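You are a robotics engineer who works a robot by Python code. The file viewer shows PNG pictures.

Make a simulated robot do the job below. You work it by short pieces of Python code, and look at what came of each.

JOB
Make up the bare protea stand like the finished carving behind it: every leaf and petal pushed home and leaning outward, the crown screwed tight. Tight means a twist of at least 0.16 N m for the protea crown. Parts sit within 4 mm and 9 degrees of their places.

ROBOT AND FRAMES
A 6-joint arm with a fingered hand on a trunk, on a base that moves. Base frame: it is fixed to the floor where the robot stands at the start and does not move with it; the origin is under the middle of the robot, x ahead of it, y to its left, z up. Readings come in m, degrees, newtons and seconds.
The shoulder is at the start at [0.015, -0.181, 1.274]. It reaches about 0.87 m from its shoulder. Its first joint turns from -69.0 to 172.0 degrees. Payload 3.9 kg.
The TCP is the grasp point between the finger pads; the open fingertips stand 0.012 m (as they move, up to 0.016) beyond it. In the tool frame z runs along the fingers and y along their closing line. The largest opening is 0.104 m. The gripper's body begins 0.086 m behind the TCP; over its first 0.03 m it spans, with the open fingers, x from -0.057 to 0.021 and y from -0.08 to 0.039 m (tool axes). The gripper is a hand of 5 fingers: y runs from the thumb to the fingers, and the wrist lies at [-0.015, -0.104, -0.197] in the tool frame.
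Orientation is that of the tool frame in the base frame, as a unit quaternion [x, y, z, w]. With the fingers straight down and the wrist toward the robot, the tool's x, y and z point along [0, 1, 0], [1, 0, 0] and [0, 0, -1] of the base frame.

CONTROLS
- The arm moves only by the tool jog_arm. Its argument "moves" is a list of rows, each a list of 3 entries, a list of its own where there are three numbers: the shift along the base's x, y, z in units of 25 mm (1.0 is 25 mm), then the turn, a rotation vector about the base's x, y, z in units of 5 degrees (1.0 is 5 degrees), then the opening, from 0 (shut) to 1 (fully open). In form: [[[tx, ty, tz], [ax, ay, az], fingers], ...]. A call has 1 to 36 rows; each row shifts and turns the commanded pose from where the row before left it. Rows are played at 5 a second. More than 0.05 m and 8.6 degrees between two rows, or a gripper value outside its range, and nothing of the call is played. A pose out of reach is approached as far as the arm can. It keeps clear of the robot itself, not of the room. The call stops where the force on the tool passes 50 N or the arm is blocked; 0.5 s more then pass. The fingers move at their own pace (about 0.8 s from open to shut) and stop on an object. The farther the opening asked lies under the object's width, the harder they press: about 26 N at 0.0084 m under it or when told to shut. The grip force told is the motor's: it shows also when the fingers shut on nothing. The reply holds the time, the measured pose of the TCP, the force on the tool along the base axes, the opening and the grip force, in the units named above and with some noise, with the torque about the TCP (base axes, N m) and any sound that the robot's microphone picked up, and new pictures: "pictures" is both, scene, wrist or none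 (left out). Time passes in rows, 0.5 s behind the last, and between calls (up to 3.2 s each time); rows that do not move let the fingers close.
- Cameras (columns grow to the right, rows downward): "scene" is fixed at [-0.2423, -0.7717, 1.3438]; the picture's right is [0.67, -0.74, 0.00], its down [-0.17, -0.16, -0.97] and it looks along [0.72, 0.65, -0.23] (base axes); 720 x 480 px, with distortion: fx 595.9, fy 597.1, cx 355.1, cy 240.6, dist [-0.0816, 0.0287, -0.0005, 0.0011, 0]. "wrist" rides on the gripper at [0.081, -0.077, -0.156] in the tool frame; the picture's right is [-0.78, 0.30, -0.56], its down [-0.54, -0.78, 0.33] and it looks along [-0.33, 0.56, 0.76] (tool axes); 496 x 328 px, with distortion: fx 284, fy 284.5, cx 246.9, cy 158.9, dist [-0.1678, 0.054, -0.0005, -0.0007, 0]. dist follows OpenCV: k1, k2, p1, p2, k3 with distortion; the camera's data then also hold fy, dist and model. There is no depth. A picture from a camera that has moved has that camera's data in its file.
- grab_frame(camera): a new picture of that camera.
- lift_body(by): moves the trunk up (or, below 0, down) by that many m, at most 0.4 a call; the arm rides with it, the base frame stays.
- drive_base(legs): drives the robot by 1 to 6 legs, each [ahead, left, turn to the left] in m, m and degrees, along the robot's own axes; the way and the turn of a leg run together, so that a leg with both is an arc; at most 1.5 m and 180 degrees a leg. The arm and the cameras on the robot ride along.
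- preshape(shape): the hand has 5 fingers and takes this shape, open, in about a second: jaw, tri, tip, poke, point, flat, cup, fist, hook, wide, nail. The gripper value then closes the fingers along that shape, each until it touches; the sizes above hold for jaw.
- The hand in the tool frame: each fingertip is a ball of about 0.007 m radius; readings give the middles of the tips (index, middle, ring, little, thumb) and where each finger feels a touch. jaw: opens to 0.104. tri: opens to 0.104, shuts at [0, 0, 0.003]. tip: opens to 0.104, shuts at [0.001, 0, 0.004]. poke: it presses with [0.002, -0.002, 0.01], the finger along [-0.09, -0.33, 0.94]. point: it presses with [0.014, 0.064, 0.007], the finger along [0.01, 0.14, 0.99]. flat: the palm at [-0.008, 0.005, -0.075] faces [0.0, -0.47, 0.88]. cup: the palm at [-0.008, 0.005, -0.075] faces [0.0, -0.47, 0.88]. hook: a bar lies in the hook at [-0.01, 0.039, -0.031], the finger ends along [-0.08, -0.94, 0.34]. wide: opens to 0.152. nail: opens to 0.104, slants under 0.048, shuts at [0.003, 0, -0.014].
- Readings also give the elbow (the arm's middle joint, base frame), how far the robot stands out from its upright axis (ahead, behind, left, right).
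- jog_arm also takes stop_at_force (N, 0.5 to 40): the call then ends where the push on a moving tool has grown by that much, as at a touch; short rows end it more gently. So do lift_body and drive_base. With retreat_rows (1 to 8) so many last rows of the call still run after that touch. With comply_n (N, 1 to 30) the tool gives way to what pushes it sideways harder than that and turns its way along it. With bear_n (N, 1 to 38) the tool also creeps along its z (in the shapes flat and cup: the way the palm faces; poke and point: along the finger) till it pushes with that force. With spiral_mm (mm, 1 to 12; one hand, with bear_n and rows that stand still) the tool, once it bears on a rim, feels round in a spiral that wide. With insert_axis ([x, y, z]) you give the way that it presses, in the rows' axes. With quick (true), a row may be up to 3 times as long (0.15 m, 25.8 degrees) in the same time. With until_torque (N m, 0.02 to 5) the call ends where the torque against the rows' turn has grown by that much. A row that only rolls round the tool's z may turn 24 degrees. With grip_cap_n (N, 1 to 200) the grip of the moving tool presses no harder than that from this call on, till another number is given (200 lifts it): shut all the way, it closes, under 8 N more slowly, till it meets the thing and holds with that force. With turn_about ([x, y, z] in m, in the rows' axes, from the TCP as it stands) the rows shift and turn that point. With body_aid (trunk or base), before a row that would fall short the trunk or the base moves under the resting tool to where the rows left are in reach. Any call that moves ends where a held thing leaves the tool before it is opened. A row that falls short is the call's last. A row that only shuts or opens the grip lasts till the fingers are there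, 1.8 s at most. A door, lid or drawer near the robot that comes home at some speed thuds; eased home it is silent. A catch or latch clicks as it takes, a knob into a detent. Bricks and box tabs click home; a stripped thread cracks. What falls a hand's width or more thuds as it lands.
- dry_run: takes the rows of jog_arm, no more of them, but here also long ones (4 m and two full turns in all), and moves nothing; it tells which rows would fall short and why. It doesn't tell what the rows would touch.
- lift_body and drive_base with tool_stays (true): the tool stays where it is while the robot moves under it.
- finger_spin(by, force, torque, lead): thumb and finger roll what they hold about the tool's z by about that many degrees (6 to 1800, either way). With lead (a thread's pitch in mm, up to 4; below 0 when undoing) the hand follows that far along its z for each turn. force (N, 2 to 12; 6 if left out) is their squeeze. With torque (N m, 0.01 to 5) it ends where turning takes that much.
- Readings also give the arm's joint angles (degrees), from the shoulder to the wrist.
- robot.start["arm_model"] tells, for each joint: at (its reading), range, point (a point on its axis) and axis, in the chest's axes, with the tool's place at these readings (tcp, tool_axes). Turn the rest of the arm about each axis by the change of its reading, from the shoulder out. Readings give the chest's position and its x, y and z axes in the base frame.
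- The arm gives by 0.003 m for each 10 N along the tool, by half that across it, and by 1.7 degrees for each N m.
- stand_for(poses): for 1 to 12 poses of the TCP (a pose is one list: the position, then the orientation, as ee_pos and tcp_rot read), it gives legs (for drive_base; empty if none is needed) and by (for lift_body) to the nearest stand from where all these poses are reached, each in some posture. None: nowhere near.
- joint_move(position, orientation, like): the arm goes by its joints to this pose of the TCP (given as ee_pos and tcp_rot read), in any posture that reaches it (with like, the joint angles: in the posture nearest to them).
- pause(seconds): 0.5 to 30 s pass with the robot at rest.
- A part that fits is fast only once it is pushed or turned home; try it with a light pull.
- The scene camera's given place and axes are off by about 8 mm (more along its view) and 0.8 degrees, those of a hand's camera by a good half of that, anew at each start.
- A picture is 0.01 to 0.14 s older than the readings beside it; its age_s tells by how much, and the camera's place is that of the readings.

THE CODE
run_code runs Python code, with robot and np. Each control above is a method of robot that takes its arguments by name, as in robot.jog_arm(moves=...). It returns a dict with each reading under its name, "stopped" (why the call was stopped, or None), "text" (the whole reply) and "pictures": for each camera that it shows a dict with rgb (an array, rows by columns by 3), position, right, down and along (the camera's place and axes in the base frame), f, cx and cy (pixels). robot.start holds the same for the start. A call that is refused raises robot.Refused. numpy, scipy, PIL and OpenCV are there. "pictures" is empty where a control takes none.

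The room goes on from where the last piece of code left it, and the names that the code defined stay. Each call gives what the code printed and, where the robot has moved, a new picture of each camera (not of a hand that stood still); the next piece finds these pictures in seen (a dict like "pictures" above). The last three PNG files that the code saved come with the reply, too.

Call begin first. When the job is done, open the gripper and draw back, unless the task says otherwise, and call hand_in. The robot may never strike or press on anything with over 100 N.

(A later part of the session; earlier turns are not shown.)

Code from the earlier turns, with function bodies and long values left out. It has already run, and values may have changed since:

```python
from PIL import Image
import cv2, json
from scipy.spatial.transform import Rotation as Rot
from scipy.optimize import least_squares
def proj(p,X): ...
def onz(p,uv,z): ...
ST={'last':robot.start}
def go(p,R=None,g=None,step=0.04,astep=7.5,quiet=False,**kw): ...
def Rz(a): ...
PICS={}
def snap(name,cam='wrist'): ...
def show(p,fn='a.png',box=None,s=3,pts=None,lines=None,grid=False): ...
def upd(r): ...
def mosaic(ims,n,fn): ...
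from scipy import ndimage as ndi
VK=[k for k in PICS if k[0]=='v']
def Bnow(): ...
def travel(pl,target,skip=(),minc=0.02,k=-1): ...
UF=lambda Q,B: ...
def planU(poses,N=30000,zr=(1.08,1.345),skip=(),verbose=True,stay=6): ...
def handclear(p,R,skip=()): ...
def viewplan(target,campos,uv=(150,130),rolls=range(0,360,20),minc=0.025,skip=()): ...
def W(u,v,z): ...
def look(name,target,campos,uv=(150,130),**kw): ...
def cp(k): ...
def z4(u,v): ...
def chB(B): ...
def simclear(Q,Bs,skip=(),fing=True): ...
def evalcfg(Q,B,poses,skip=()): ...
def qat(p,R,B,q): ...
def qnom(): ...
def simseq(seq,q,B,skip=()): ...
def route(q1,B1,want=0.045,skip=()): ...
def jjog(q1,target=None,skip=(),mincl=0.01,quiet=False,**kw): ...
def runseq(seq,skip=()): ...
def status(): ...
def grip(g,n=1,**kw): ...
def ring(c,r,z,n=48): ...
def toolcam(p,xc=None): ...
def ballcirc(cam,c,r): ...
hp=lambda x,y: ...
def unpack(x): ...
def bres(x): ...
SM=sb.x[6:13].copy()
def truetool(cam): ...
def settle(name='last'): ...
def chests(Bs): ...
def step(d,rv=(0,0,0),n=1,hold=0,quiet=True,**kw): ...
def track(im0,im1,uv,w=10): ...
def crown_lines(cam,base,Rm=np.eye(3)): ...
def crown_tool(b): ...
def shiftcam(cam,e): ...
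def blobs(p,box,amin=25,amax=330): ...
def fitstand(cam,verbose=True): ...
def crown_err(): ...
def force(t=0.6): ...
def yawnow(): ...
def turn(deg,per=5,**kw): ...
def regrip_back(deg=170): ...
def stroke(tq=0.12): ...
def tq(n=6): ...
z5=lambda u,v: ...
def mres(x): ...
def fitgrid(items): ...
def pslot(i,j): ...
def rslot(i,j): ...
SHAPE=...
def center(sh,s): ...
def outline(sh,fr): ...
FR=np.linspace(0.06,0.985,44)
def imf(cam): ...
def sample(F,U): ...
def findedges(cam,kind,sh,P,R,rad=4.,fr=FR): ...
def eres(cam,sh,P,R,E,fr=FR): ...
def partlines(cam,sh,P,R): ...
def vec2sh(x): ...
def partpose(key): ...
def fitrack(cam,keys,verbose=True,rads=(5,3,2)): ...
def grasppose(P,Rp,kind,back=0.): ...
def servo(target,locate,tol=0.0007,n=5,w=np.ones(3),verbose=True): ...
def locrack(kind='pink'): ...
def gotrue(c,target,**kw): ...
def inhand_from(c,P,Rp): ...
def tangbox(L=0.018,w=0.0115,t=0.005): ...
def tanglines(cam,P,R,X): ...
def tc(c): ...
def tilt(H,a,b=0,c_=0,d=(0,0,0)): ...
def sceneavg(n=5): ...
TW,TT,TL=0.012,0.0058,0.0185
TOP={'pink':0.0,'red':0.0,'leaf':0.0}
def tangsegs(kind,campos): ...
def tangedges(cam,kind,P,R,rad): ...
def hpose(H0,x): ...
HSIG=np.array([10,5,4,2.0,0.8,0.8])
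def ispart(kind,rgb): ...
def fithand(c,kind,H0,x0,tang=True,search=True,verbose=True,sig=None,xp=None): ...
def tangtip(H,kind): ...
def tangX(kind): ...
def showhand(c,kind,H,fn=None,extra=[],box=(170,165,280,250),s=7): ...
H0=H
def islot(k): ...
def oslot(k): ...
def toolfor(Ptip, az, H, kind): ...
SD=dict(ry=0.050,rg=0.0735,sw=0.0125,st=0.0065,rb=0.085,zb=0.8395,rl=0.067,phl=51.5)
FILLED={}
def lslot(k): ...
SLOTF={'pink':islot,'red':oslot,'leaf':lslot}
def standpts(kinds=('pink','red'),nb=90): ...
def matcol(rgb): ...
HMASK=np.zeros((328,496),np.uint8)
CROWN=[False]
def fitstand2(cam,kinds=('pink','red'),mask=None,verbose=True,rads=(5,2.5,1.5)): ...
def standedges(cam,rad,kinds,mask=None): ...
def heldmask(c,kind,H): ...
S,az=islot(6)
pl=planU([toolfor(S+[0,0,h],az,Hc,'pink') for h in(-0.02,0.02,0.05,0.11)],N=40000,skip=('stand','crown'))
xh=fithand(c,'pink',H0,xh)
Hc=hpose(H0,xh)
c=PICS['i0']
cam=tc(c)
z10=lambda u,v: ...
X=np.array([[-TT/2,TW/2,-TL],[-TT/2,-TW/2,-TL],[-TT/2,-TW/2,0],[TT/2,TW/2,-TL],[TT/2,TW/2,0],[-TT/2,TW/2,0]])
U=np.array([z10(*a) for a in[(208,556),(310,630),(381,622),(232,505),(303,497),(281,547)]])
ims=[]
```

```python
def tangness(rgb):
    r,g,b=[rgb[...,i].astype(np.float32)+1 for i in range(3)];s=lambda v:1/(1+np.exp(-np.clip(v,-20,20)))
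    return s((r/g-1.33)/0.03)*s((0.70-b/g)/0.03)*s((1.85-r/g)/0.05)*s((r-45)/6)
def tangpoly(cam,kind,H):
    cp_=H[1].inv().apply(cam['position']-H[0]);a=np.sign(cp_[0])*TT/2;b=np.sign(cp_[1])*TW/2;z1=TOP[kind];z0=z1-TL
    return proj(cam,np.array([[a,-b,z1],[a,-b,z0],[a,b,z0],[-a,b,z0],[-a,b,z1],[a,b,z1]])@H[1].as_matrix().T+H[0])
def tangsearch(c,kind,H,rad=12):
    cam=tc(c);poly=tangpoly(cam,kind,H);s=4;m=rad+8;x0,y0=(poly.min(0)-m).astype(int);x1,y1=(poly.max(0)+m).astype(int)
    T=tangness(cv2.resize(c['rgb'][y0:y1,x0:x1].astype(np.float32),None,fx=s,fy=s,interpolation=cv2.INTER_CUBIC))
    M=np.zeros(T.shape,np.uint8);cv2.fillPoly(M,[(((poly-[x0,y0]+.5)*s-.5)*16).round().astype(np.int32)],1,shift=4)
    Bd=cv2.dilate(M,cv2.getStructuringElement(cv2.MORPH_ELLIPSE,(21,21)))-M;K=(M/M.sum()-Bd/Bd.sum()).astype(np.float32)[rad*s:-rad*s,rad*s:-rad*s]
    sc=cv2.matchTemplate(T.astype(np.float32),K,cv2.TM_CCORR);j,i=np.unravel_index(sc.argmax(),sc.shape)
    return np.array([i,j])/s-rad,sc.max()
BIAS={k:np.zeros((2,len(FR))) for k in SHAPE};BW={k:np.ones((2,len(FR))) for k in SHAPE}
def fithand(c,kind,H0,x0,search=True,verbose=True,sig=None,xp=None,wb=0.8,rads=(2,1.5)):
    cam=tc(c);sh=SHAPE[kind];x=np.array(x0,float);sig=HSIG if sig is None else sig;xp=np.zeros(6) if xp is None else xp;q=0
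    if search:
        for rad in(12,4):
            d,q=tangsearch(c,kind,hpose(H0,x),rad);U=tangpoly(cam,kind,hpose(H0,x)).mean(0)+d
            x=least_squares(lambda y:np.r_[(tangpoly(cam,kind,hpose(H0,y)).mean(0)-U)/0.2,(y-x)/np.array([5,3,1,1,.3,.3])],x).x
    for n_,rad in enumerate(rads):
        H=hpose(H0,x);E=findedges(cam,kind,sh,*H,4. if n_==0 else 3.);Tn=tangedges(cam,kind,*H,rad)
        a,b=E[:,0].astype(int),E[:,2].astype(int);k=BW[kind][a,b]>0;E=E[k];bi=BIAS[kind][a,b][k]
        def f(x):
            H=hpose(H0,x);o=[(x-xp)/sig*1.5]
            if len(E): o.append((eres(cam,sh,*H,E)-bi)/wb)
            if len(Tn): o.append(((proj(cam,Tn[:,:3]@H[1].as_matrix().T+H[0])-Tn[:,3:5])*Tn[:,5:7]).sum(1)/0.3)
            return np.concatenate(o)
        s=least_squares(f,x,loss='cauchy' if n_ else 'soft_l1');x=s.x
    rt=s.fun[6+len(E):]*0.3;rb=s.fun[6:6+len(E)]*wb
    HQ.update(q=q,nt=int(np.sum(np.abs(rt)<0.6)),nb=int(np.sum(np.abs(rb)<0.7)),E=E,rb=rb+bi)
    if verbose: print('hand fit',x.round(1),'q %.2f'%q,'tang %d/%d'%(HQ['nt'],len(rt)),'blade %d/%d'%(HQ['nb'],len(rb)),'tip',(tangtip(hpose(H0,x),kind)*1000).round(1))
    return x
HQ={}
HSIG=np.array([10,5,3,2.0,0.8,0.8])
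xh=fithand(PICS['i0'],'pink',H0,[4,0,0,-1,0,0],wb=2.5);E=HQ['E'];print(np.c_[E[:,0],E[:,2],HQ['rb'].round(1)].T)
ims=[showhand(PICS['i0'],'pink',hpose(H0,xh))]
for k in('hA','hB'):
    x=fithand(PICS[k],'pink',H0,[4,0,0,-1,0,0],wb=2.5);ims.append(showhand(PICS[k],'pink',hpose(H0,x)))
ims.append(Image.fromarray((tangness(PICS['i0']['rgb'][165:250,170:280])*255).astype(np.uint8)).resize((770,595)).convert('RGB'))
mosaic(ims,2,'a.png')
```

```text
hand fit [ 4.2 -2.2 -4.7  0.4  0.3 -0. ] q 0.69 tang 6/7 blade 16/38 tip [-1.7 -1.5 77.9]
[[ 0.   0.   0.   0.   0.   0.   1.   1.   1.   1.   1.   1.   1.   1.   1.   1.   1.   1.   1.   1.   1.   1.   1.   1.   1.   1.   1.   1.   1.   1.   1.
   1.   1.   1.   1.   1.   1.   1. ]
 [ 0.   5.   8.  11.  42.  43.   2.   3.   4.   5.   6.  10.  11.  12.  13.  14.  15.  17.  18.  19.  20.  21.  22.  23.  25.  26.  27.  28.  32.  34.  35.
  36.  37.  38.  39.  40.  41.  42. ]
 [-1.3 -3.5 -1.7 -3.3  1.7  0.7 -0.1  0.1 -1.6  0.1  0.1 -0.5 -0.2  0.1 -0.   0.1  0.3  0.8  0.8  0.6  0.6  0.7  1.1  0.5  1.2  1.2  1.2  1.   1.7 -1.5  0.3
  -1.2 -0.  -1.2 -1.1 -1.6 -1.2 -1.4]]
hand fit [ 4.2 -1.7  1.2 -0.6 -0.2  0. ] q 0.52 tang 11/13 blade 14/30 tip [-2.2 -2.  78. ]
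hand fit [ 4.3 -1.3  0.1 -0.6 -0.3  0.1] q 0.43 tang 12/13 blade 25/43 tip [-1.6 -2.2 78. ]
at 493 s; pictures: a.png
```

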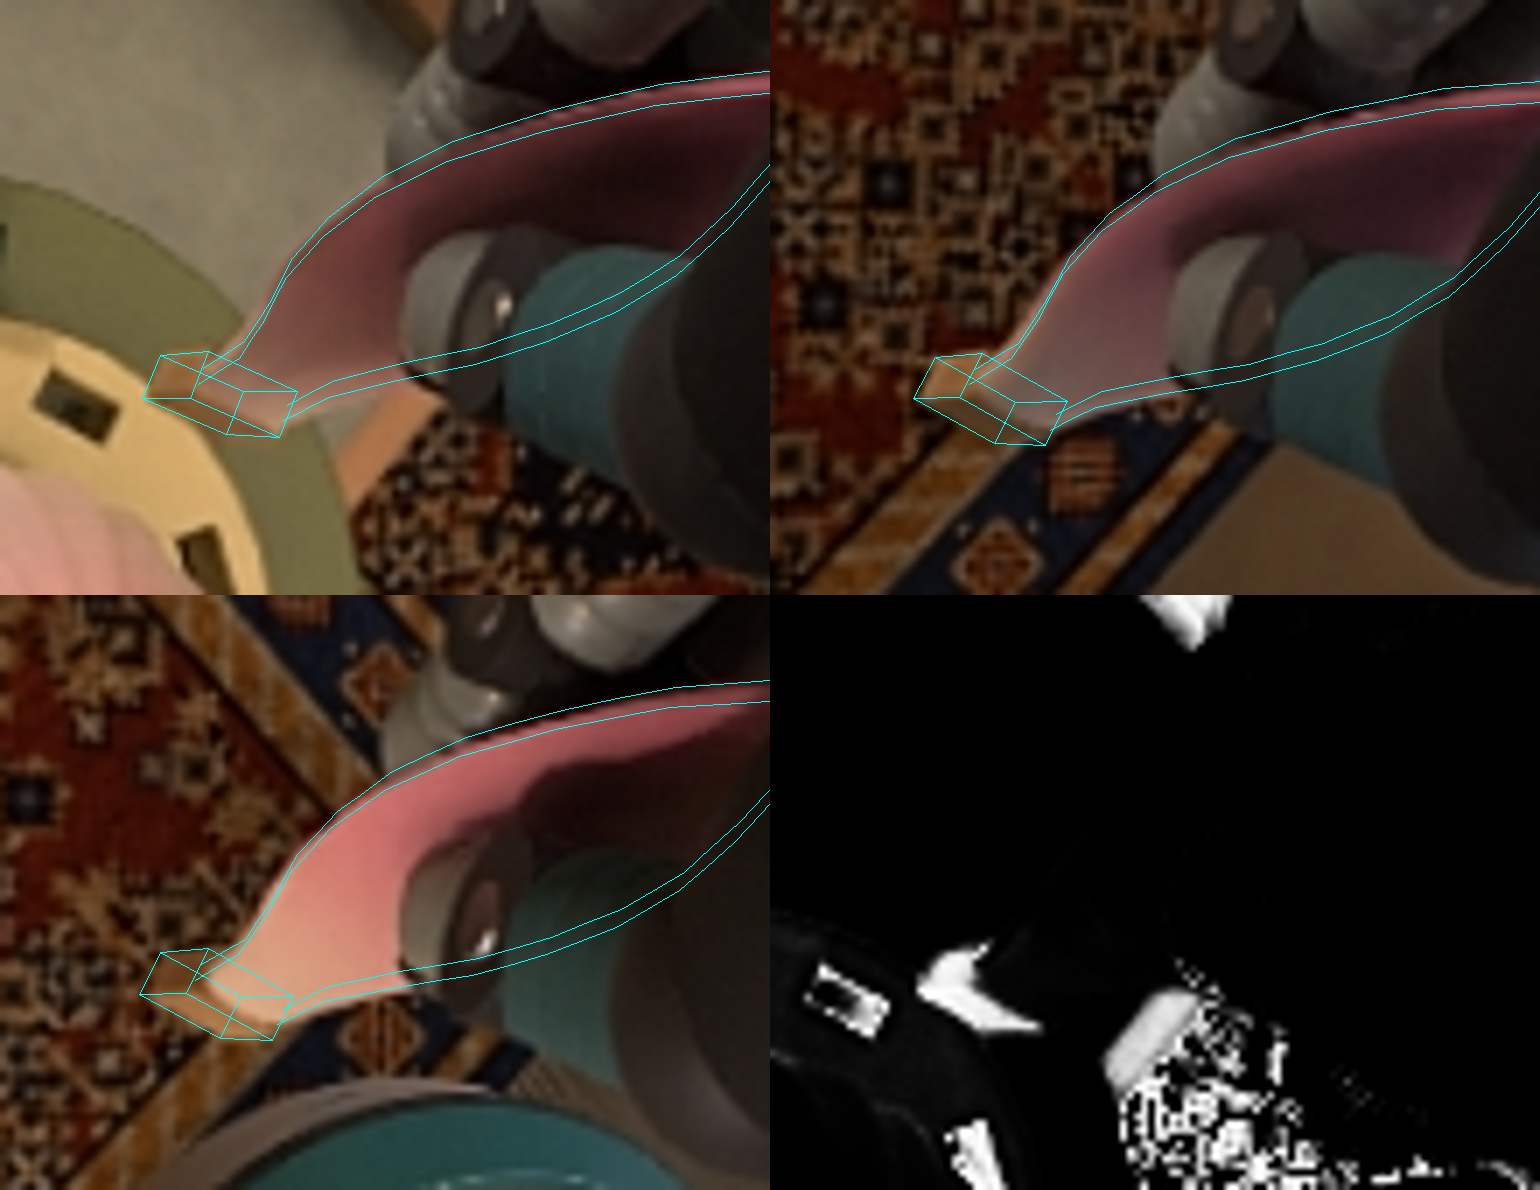

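```python
def peaks(g,ok,ts,rad):
    lm=np.zeros(g.shape,bool);lm[:,1:-1]=(g[:,1:-1]>=g[:,:-2])&(g[:,1:-1]>=g[:,2:])
    sc=g*(lm&ok)*np.exp(-0.5*(ts/rad)**2);j=sc.argmax(1);i=np.arange(len(g));jj=np.clip(j,1,len(ts)-2)
    dt=0.125*(g[i,jj-1]-g[i,jj+1])/(g[i,jj-1]-2*g[i,jj]+g[i,jj+1]-1e-9)
    return ts[jj]+np.clip(dt,-.15,.15),sc[i,j]
def sample(F,U):
    U=np.asarray(U,float);return np.stack([ndi.map_coordinates(F[...,k],[U[...,1],U[...,0]],order=1,mode='nearest') for k in range(F.shape[2])],-1)
def up(cam):
    if '_u' not in cam or cam['_u'][0] is not cam['rgb']: cam['_u']=(cam['rgb'],cv2.resize(cv2.GaussianBlur(cam['rgb'].astype(np.float32),(0,0),0.45),None,fx=4,fy=4,interpolation=cv2.INTER_CUBIC))
    return cam['_u'][1]
def samp(cam,U): return np.maximum(sample(up(cam),(U+.5)*4-.5),0)
def relgrad(A,B): return np.linalg.norm(A-B,axis=2)
def findedges(cam,kind,sh,P,R,rad=4.,fr=FR):
    O=outline(sh,fr);O2=outline(sh,fr+0.01);Rm=R.as_matrix()
    U=proj(cam,O.reshape(-1,3)@Rm.T+P).reshape(2,2,-1,2);U2=proj(cam,O2.reshape(-1,3)@Rm.T+P).reshape(2,2,-1,2);out=[]
    mid=U.mean((0,1));ts=np.arange(-rad,rad+.01,0.25);n=len(fr)
    for sd in(0,1):
        T=(U2[sd]-U[sd]).mean(0);T/=np.linalg.norm(T,axis=1)[:,None];N=np.c_[T[:,1],-T[:,0]]
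        N*=np.sign(((U[sd].mean(0)-mid)*N).sum(1).sum())
        fc=(((U[sd,1]-U[sd,0])*N).sum(1)>0).astype(int);u=U[sd,fc,np.arange(n)]
        S=u[:,None]+ts[None,:,None]*N[:,None];Nn=N[:,None]
        g=relgrad(samp(cam,S+0.5*Nn),samp(cam,S-0.5*Nn));A=samp(cam,S-1.7*Nn);B=samp(cam,S+1.7*Nn)
        t,sc=peaks(g,ispart(kind,A)&~ispart(kind,B)&(g>8),ts,rad)
        k=(sc>0)&(u[:,0]>4)&(u[:,0]<491)&(u[:,1]>4)&(u[:,1]<323)
        out.append(np.c_[np.full(n,sd),fc,np.arange(n),u+t[:,None]*N,N][k])
    return np.concatenate(out)
def tangedges(cam,kind,P,R,rad):
    Rm=R.as_matrix();cpos=Rm.T@(cam['position']-P);ts=np.arange(-rad,rad+.01,0.25);out=[];ctr=proj(cam,Rm@[0,0,TOP[kind]-TL/2]+P)
    for A,B,n in tangsegs(kind,cpos):
        X=A+(B-A)*np.linspace(0,1,n)[:,None];U=proj(cam,X@Rm.T+P);T=U[-1]-U[0];T/=np.linalg.norm(T);N=np.array([T[1],-T[0]]);N*=np.sign((U.mean(0)-ctr)@N)
        S=U[:,None]+ts[None,:,None]*N
        g=relgrad(samp(cam,S+0.5*N),samp(cam,S-0.5*N));ti=np.maximum(tangness(samp(cam,S-1.2*N)),tangness(samp(cam,S-0.7*N)));to=tangness(samp(cam,S+1.3*N))
        t,sc=peaks(g,(ti>to+0.1)&(g>6),ts,rad);out.append(np.c_[X,U+t[:,None]*N,np.tile(N,(n,1))][sc>0])
    return np.concatenate(out)
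def standedges(cam,rad,kinds,mask=None):
    P,Nn,typ=standpts(kinds);U=proj(cam,P);T=proj(cam,P+0.001*np.cross([0,0,1.],Nn))-U;T/=np.linalg.norm(T,axis=1)[:,None]
    N=np.c_[T[:,1],-T[:,0]];N*=np.sign(((proj(cam,P+0.001*Nn)-U)*N).sum(1))[:,None]
    ts=np.arange(-rad,rad+.01,0.25);S=U[:,None]+ts[None,:,None]*N[:,None];n_=N[:,None]
    g=relgrad(samp(cam,S-0.5*n_),samp(cam,S+0.5*n_));A2=samp(cam,S-1.6*n_);B2=samp(cam,S+1.6*n_)
    mc=matcol(A2)[typ%3,np.arange(len(P))]
    ok=mc&(g>0.08*np.linalg.norm(A2,axis=2))&np.where((typ>=3)[:,None],B2.sum(2)<0.8*A2.sum(2),True)&~(ispart('pink',B2)&(B2[...,0]>60))
    t,sc=peaks(g,ok,ts,rad);E=U+t[:,None]*N
    good=(sc>0)&(U[:,0]>4)&(U[:,1]>4)&(U[:,0]<491)&(U[:,1]<323)
    if mask is not None: good&=mask[np.clip(E[:,1],0,327).astype(int),np.clip(E[:,0],0,495).astype(int)]==0
    d=cam['position']-P
    good&=~((typ<3)&((d*Nn).sum(1)>0.006))
    for z_,r_,from_ in((SM[2],SD['ry'],SM[2]),(SM[3],SD['rg'],SM[3]),(SM[3]-0.012,SD['rg'],SM[3]-0.012),(SM[2]+0.01,0.030,2),(SM[2]+0.03,0.031,2),(SM[2]+0.05,0.026,2),(SM[2]+0.065,0.017,2)):
        X=P+d*((z_-P[:,2])/d[:,2])[:,None];good&=~((P[:,2]<from_-0.003)&(np.hypot(*(X[:,:2]-SM[:2]).T)<r_+0.001))
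    return P[good],E[good],N[good],typ[good],Nn[good]
def imf(cam): up(cam)
def settle(name='last'):
    upd(robot.pause(seconds=0.5));p=snap(name);up(p);return cp(name)
ims=[]
for k in('i0','hA','hB'):
    up(PICS[k]);x=fithand(PICS[k],'pink',H0,[4,0,0,-1,0,0],wb=2.5);H=hpose(H0,x);Tn=tangedges(tc(PICS[k]),'pink',*H,1.5)
    ims.append(show(PICS[k],None,(180,200,225,240),16,pts=np.r_[Tn[:,3:5],HQ['E'][:,3:5]],lines=tanglines(tc(PICS[k]),*H,tangX('pink'))))
c=fitstand2(cp('i0'),mask=heldmask(PICS['i0'],'pink',H));ims.append(show(c,None,(70,175,250,328),4,pts=c['dbg'][1]))
mosaic(ims,2,'a.png')
```

```text
hand fit [ 4.2 -1.5  1.8 -0.4 -0.1  0. ] q 0.69 tang 13/17 blade 24/39 tip [-1.7 -1.9 78. ]
hand fit [ 4.2 -2.3  0.1 -0.  -0.1  0. ] q 0.52 tang 11/12 blade 10/48 tip [-2.3 -1.8 78. ]
hand fit [ 3.8 -2.2  0.6 -0.4 -0.3  0.1] q 0.43 tang 7/9 blade 15/40 tip [-2.6 -1.7 78.1]
stand fit [64 70  0 72 68  0] [-0.5  2.  -0.2] [0.   0.19 0.03] med 0.14
at 493 s; pictures: a.png
```

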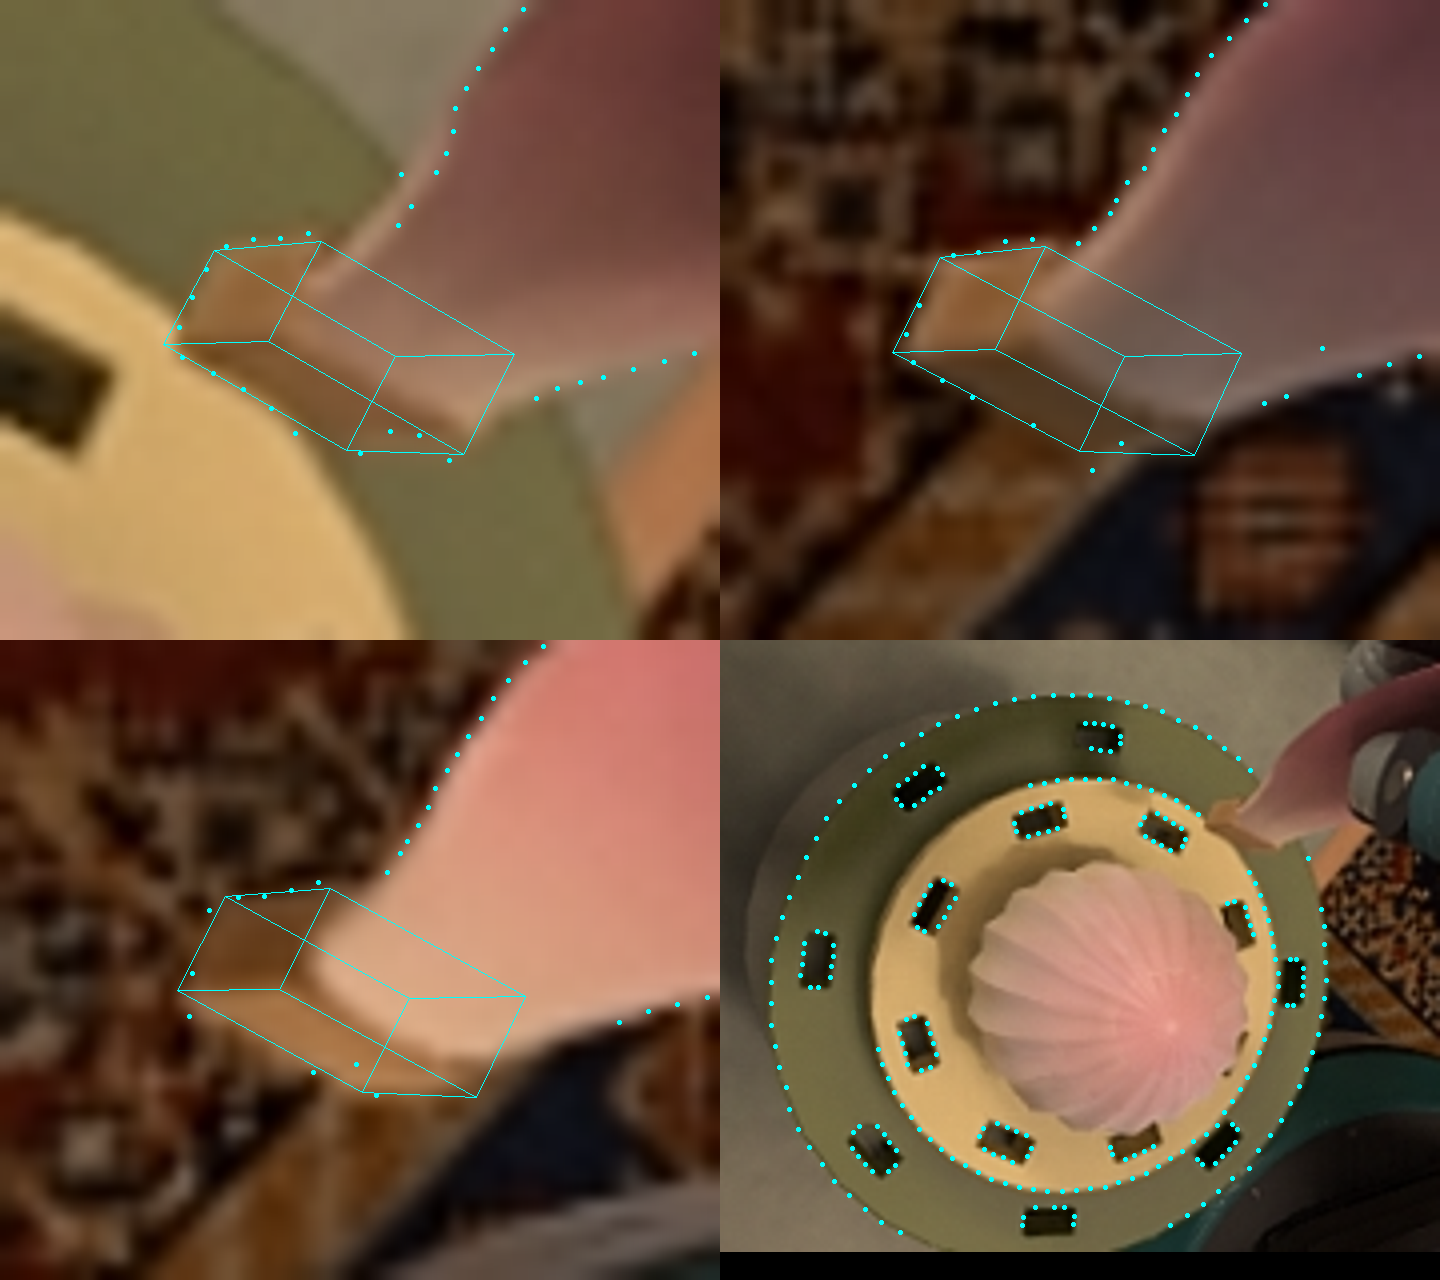

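```python
TT=0.006
CM=np.array([[2.2,-2.2,0],[0,1.3,-1.3],[.45,.45,.45]])
def relgrad(A,B): return np.linalg.norm((A-B)@CM.T,axis=2)
CUR=dict(kind='pink',H0=H0,x=xh,k=6)
def measure(search=False,verbose=True,hand=True,wb=2.5):
    kind=CUR['kind'];c=settle();S,az=SLOTF[kind](CUR['k'])
    if hand: CUR['x']=fithand(c,kind,CUR['H0'],CUR['x'],search=search,verbose=False,wb=wb,xp=CUR.get('xp'),sig=CUR.get('sig'))
    H=hpose(CUR['H0'],CUR['x']);c=fitstand2(c,('leaf',) if kind=='leaf' else('pink','red'),mask=heldmask(c,kind,H),verbose=False)
    p,R=truetool(c);tip=p+R.apply(tangtip(H,kind));Z=Rz(az);e=Z.inv().apply(tip-S);rv=np.degrees((Z.inv()*R*H[1]).as_rotvec())
    f=Z.inv().apply(ST['last']['mean force'])
    CUR.update(c=c,e=e,rv=rv,f=f,tool=(p,R),H=H,tip=tip)
    if verbose: print(' tip(r,t,z)',(e*1000).round(1),'rot',rv.round(1),'F',f.round(1),'| hand',CUR['x'].round(1),HQ['nt'],HQ['nb'],'| stand',c['q'])
    return e,rv
def movetip(e_goal,gain=0.9,rot=True,per=0.004,**kw):
    S,az=SLOTF[CUR['kind']](CUR['k']);Z=Rz(az);d=np.array(e_goal)-CUR['e'];d[:2]*=gain;d=Z.apply(d)
    rv=-Z.apply(CUR['rv'])*(rot if np.abs(CUR['rv']).max()>0.9 else 0);Q=Rot.from_rotvec(np.radians(rv));a=CUR['tool'][0]-CUR['tip']
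    d=d+Q.apply(a)-a;n=max(1,int(np.ceil(max(np.linalg.norm(d)/per,np.linalg.norm(rv)/2))))
    return step(d,rv,n=n,**kw)
def view(fn=None,s=12):
    c=CUR['c'];kind=CUR['kind'];S,az=SLOTF[kind](CUR['k']);u=proj(c,CUR['tip'])
    sl=proj(c,S+Rz(az).apply([[a*SD['st']/2,b*SD['sw']/2,0] for a,b in((-1,-1),(-1,1),(1,1),(1,-1),(-1,-1))]))
    return show(c,fn,(u[0]-22,u[1]-22,u[0]+28,u[1]+18),s,lines=[sl,np.r_[tangpoly(tc(c),kind,CUR['H'])]])
measure(True);ims=[]
for h in(0.02,0.010,0.006,0.004,0.002):
    r=movetip([0,0,h],stop_at_force=2);measure();ims.append(view())
    if r['stopped']:print(r['stopped']);break
mosaic(ims,3,'a.png')
```

```text
tip(r,t,z) [ 1.   0.6 50.6] rot [-1.7 -0.9  0.7] F [-0.1  0.1  0.4] | hand [ 4.1 -1.9 -0.2 -0.  -0.1  0.1] 14 21 | stand (253, 274)
 tip(r,t,z) [ 1.7  0.2 18.9] rot [-0.3 -0.3 -0.9] F [ 0.   0.2 -0.2] | hand [ 4.2 -1.5  0.8 -0.3  0.1 -0. ] 14 14 | stand (239, 252)
 tip(r,t,z) [-1.8  3.1  9.8] rot [2.2 1.5 1.7] F [0.  0.2 0. ] | hand [ 5.4  0.3 -1.9 -0.1  0.2 -0. ] 14 16 | stand (216, 233)
 tip(r,t,z) [-1.3  2.5  6.4] rot [ 1.5  0.1 -0.2] F [-0.3  0.2 -0.4] | hand [ 5.6  1.3 -2.2 -0.1  0.1 -0. ] 14 17 | stand (204, 218)
 tip(r,t,z) [-0.9  2.   4.2] rot [1.6 1.1 0.3] F [ 0.5 -0.4  0.3] | hand [ 6.5  3.  -3.  -0.2  0.2 -0.1] 13 12 | stand (186, 194)
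 tip(r,t,z) [-0.8  1.4  2.6] rot [1.8 0.8 0.1] F [ 0.2  0.2 -0.5] | hand [ 7.6  4.8 -3.3 -0.   0.3 -0.1] 13 11 | stand (175, 183)
at 502 s; pictures: scene, wrist, a.png
```

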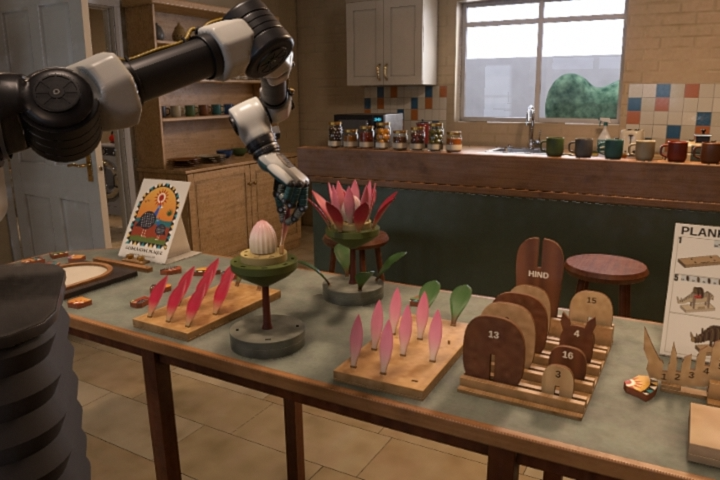

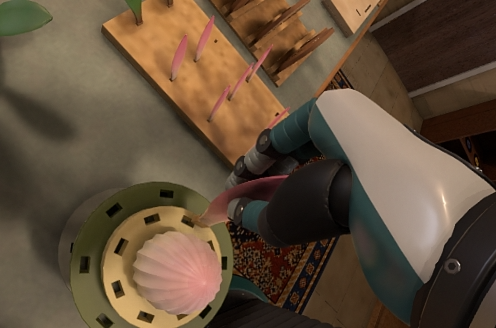

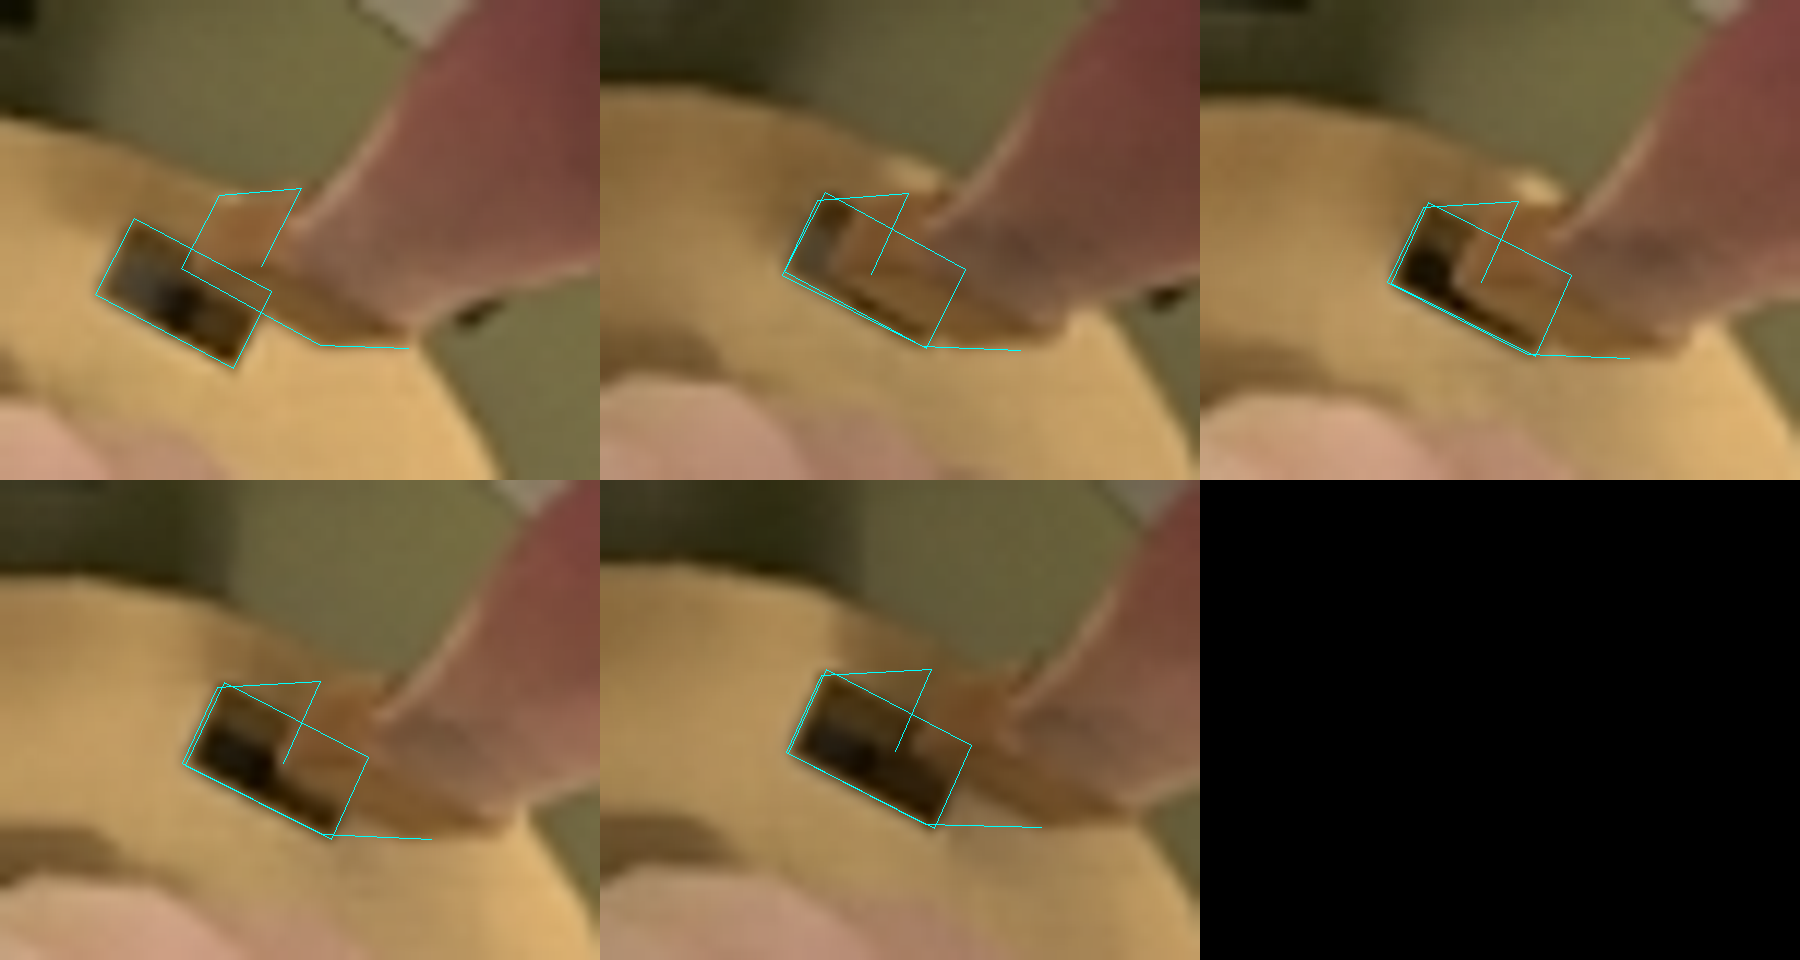

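```python
def feat(c,box):
    x0,y0,x1,y1=box;a=np.log(np.maximum(up(c)[y0*4:y1*4,x0*4:x1*4],0)+5)
    return np.stack([a[...,2]-a[...,1],0.6*(a[...,0]-a[...,1])],-1).astype(np.float32)
def footpt(c,kind,H): return proj(tc(c),H[0]+H[1].apply([0,0,TOP[kind]]))
def setref(c,kind,H0,x):
    H=hpose(H0,x);cam=tc(c);u=footpt(c,kind,H);box=(int(u[0])-11,int(u[1])-9,int(u[0])+12,int(u[1])+10)
    M=np.zeros(((box[3]-box[1])*4,(box[2]-box[0])*4),np.uint8);f=lambda U:(((U-box[:2]+.5)*4-.5)*16).round().astype(np.int32)
    X=tangX(kind).copy();X[4:,2]=TOP[kind]-0.014
    cv2.fillConvexPoly(M,cv2.convexHull(f(proj(cam,X@H[1].as_matrix().T+H[0]))),1,shift=4)
    O=outline(SHAPE[kind],np.array([0,0.04,0.08])).reshape(-1,3)
    cv2.fillConvexPoly(M,cv2.convexHull(f(proj(cam,O@H[1].as_matrix().T+H[0]))),1,shift=4)
    M=cv2.erode(M,cv2.getStructuringElement(cv2.MORPH_ELLIPSE,(7,7)))
    CUR['ref']=dict(box=box,M=M,F=feat(c,box),u=u,x=np.array(x),c=c)
def trackfoot(c,rad=10):
    R=CUR['ref'];b=R['box'];F=feat(c,(b[0]-rad,b[1]-rad,b[2]+rad,b[3]+rad));M=R['M'].astype(np.float32);n=M.sum();num=0;va=0;vt=0
    for k in range(2):
        T=(R['F'][...,k]-(R['F'][...,k]*M).sum()/n)*M;Fk=np.ascontiguousarray(F[...,k])
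        num=num+cv2.matchTemplate(Fk,T.astype(np.float32),cv2.TM_CCORR);vt+=(T**2).sum()
        va=va+cv2.matchTemplate(Fk*Fk,M,cv2.TM_CCORR)-cv2.matchTemplate(Fk,M,cv2.TM_CCORR)**2/n
    sc=num/np.sqrt(np.maximum(va,1e-6)*vt);j,i=np.unravel_index(sc.argmax(),sc.shape);d=np.array([i,j],float)
    if 0<i<sc.shape[1]-1 and 0<j<sc.shape[0]-1:
        d+=[.5*(sc[j,i-1]-sc[j,i+1])/(sc[j,i-1]-2*sc[j,i]+sc[j,i+1]),.5*(sc[j-1,i]-sc[j+1,i])/(sc[j-1,i]-2*sc[j,i]+sc[j+1,i])]
    d=d/4-rad;U=R['u']+d;kind=CUR['kind'];x0=R['x']
    x=least_squares(lambda y:np.r_[(footpt(c,kind,hpose(CUR['H0'],y))-U)/0.1,(y-x0)/np.array([5,3,.5,1,.4,.3])],x0).x
    return x,d,sc.max()
def measure(verbose=True,hand=True):
    kind=CUR['kind'];c=settle();S,az=SLOTF[kind](CUR['k']);d=np.zeros(2);q=1
    if hand:
        x,d,q=trackfoot(c)
        if q>0.75: CUR['x']=x
    H=hpose(CUR['H0'],CUR['x']);c=fitstand2(c,('leaf',) if kind=='leaf' else('pink','red'),mask=heldmask(c,kind,H),verbose=False)
    p,R=truetool(c);tip=p+R.apply(tangtip(H,kind));Z=Rz(az);e=Z.inv().apply(tip-S);rv=np.degrees((Z.inv()*R*H[1]).as_rotvec())
    f=Z.inv().apply(ST['last']['mean force'])
    CUR.update(c=c,e=e,rv=rv,f=f,tool=(p,R),H=H,tip=tip,d=d,q=q)
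    if verbose: print(' tip(r,t,z)',(e*1000).round(1),'rot',rv.round(1),'F',f.round(1),'| foot',d.round(1),'%.2f'%q,'| stand',c['q'])
    return e,rv
up(PICS['i0']);setref(PICS['i0'],'pink',H0,[4.15,-1.7,0.5,-0.2,-0.1,0.05])
for k in('hA','hB'): print(trackfoot(PICS[k]))
measure();ims=[view()]
step([0,0,0.004]);measure()
for h in(0.007,0.005,0.003,0.002):
    r=movetip([0,0,h],stop_at_force=2);measure();ims.append(view())
    if r['stopped']:print(r['stopped']);break
mosaic(ims,3,'a.png')
```

```text
(array([ 3.9981, -2.8593,  0.4983, -0.3301, -0.0984,  0.0454]), array([1.3471, 0.5513]), np.float32(0.9494895))
(array([ 3.9446, -2.4926,  0.4988, -0.2891, -0.0982,  0.0467]), array([0.9613, 0.2726]), np.float32(0.89306265))
 tip(r,t,z) [ 3.2 -7.3  1.9] rot [-5.5 -2.8 -2.2] F [-0.2  0.3 -0.1] | foot [ 0.2 -0.1] 0.96 | stand (182, 190)
 tip(r,t,z) [ 1.8 -5.6  5.5] rot [-4.7 -2.1 -2.3] F [ 0.   0.  -0.1] | foot [-0.8  0.2] 0.95 | stand (182, 193)
 tip(r,t,z) [-0.3 -2.5  7.5] rot [-1.5  0.2  0.4] F [0.1 0.3 0.1] | foot [0.6 1.5] 0.95 | stand (221, 234)
 tip(r,t,z) [ 0.1 -0.5  5.1] rot [-0.  -0.3  0.1] F [-0.1 -0.1  0.2] | foot [0.8 1.2] 0.90 | stand (222, 235)
 tip(r,t,z) [ 1.  -1.9  2.5] rot [-1.1 -0.6  0.3] F [ 0.3 -0.2 -0.5] | foot [2.  1.5] 0.91 | stand (219, 228)
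 tip(r,t,z) [0.3 2.5 2.4] rot [ 1.1 -0.4 -0.5] F [ 0.4  0.2 -0.4] | foot [1.  0.4] 0.89 | stand (224, 232)
at 509 s; pictures: scene, wrist, a.png
```

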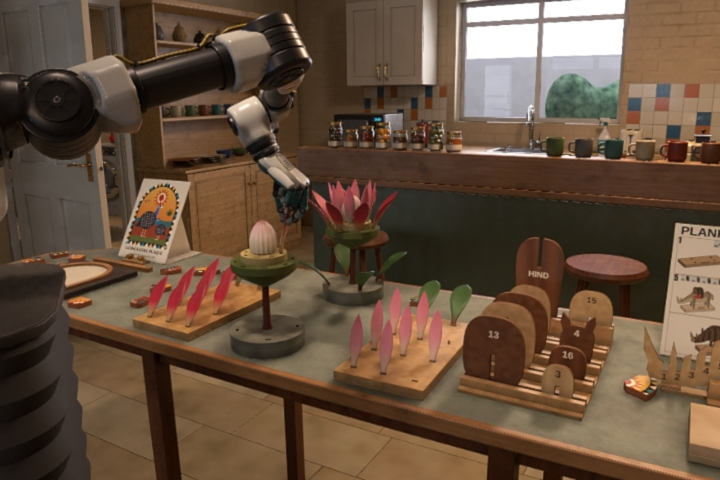

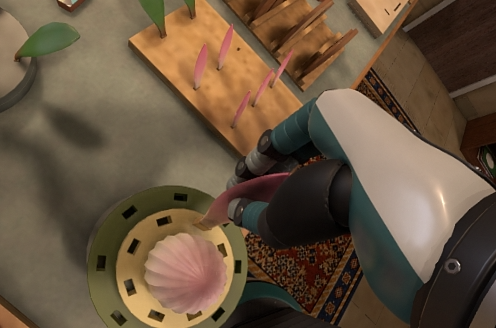

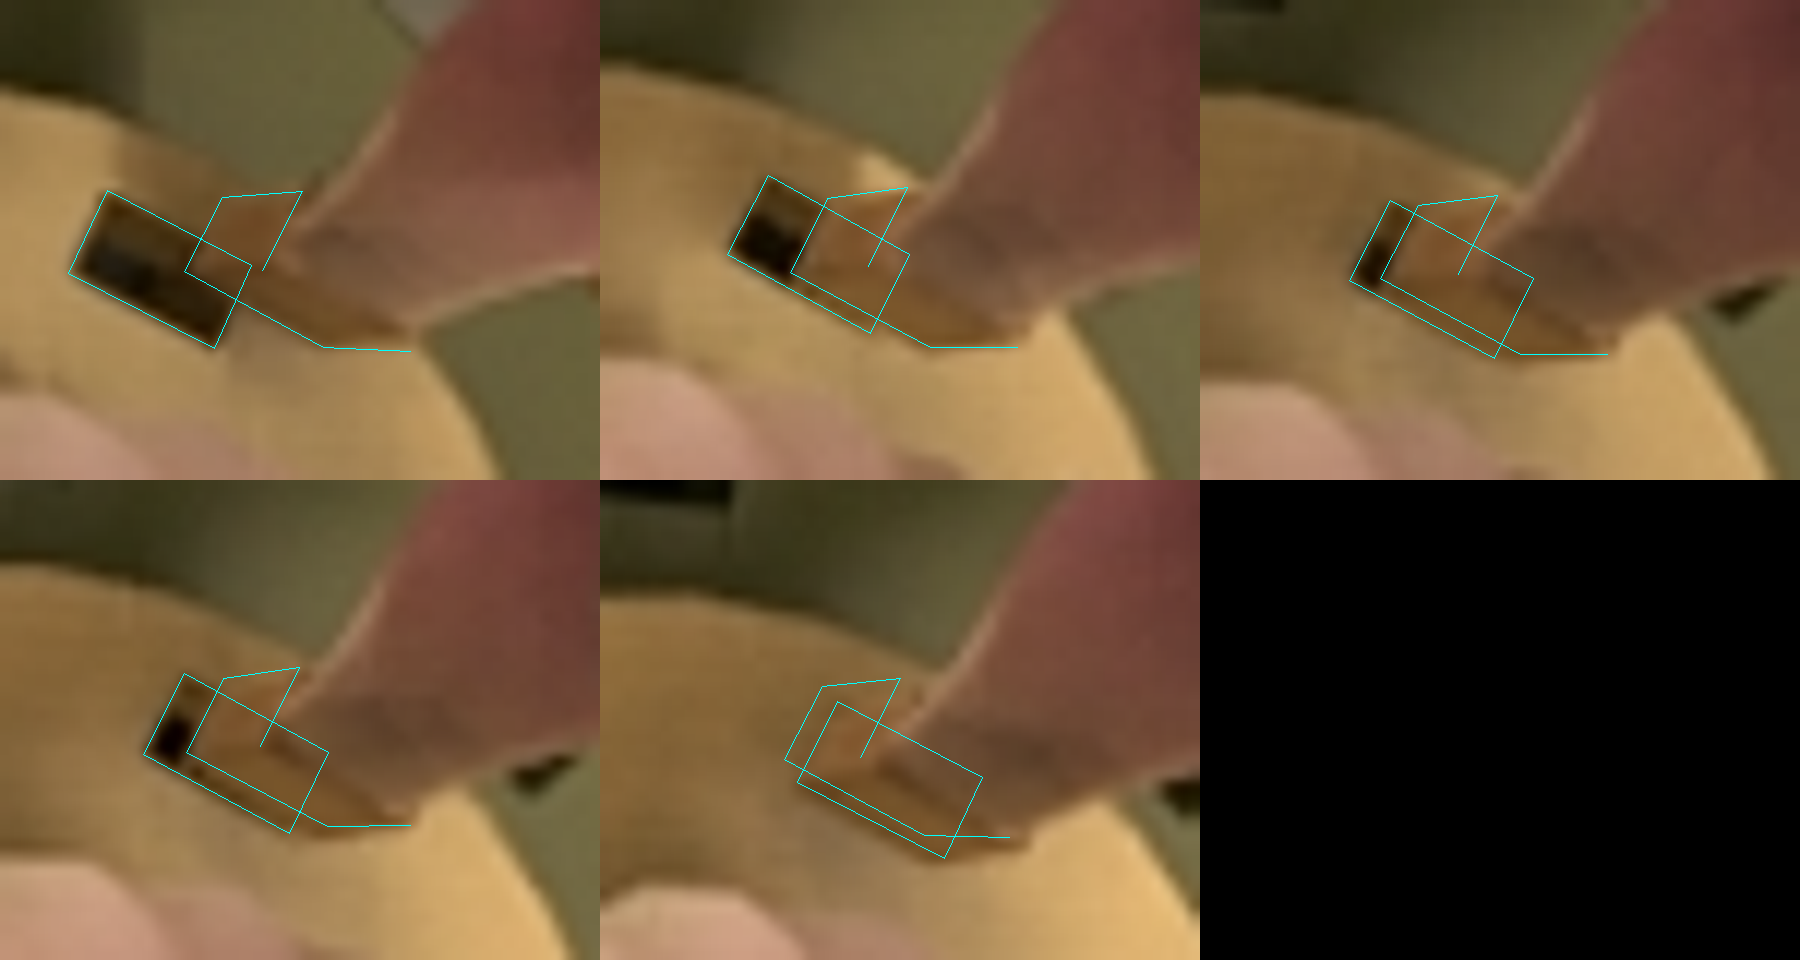

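```python
step([0,0,0.003]);ser=[]
for i in range(8):
    c=settle('t%d'%i);ser.append(c);x,d,q=trackfoot(c)
    print(d.round(2),'%.2f'%q,(track(ser[0]['rgb'],c['rgb'],np.array([[205,212.],[215,222],[236,205],[225,190],[240,170]]),4)-[[205,212.],[215,222],[236,205],[225,190],[240,170]]).round(1).tolist(),ST['last']['grasp_force'])
mosaic([show(c,None,(185,190,245,235),7) for c in ser],4,'a.png')
F=feat(ser[0],(185,195,230,235));mosaic([Image.fromarray(np.clip((F[...,k]-F[...,k].mean())*600+128,0,255).astype(np.uint8)).resize((720,640)).convert('RGB') for k in(0,1)],2,'b.png')
```

```text
[2.11 1.12] 0.89 [[0.0, 0.0], [0.0, 0.0], [0.0, 0.0], [0.0, 0.0], [0.0, 0.0]] 9.0
[2.22 1.1 ] 0.89 [[7.5, -12.8], [-0.6, -0.7], [0.8, -0.5], [0.6, 0.9], [0.1, 0.6]] 9.1
[2.33 1.24] 0.89 [[4.7, -7.0], [-0.4, -0.4], [0.9, -0.2], [0.5, 0.7], [0.0, 0.7]] 8.7
[2.26 1.08] 0.90 [[0.7, -0.2], [-0.0, -0.1], [0.4, 0.4], [0.3, 0.5], [0.1, 0.4]] 8.8
[2.47 1.22] 0.89 [[0.7, -0.3], [-0.0, -0.1], [0.5, 0.4], [0.3, 0.5], [0.1, 0.4]] 9.4
[2.34 1.14] 0.89 [[2.9, -4.2], [-0.2, -0.4], [0.7, -0.0], [0.5, 0.6], [0.1, 0.6]] 8.9
[2.33 1.22] 0.90 [[1.8, -2.1], [-0.2, -0.3], [0.7, 0.1], [0.4, 0.6], [0.1, 0.6]] 9.0
[2.34 1.19] 0.89 [[0.5, 0.1], [0.0, 0.1], [0.3, 0.7], [0.1, 0.4], [0.1, 0.2]] 8.8
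at 513 s; pictures: scene, wrist, a.png, b.png
```

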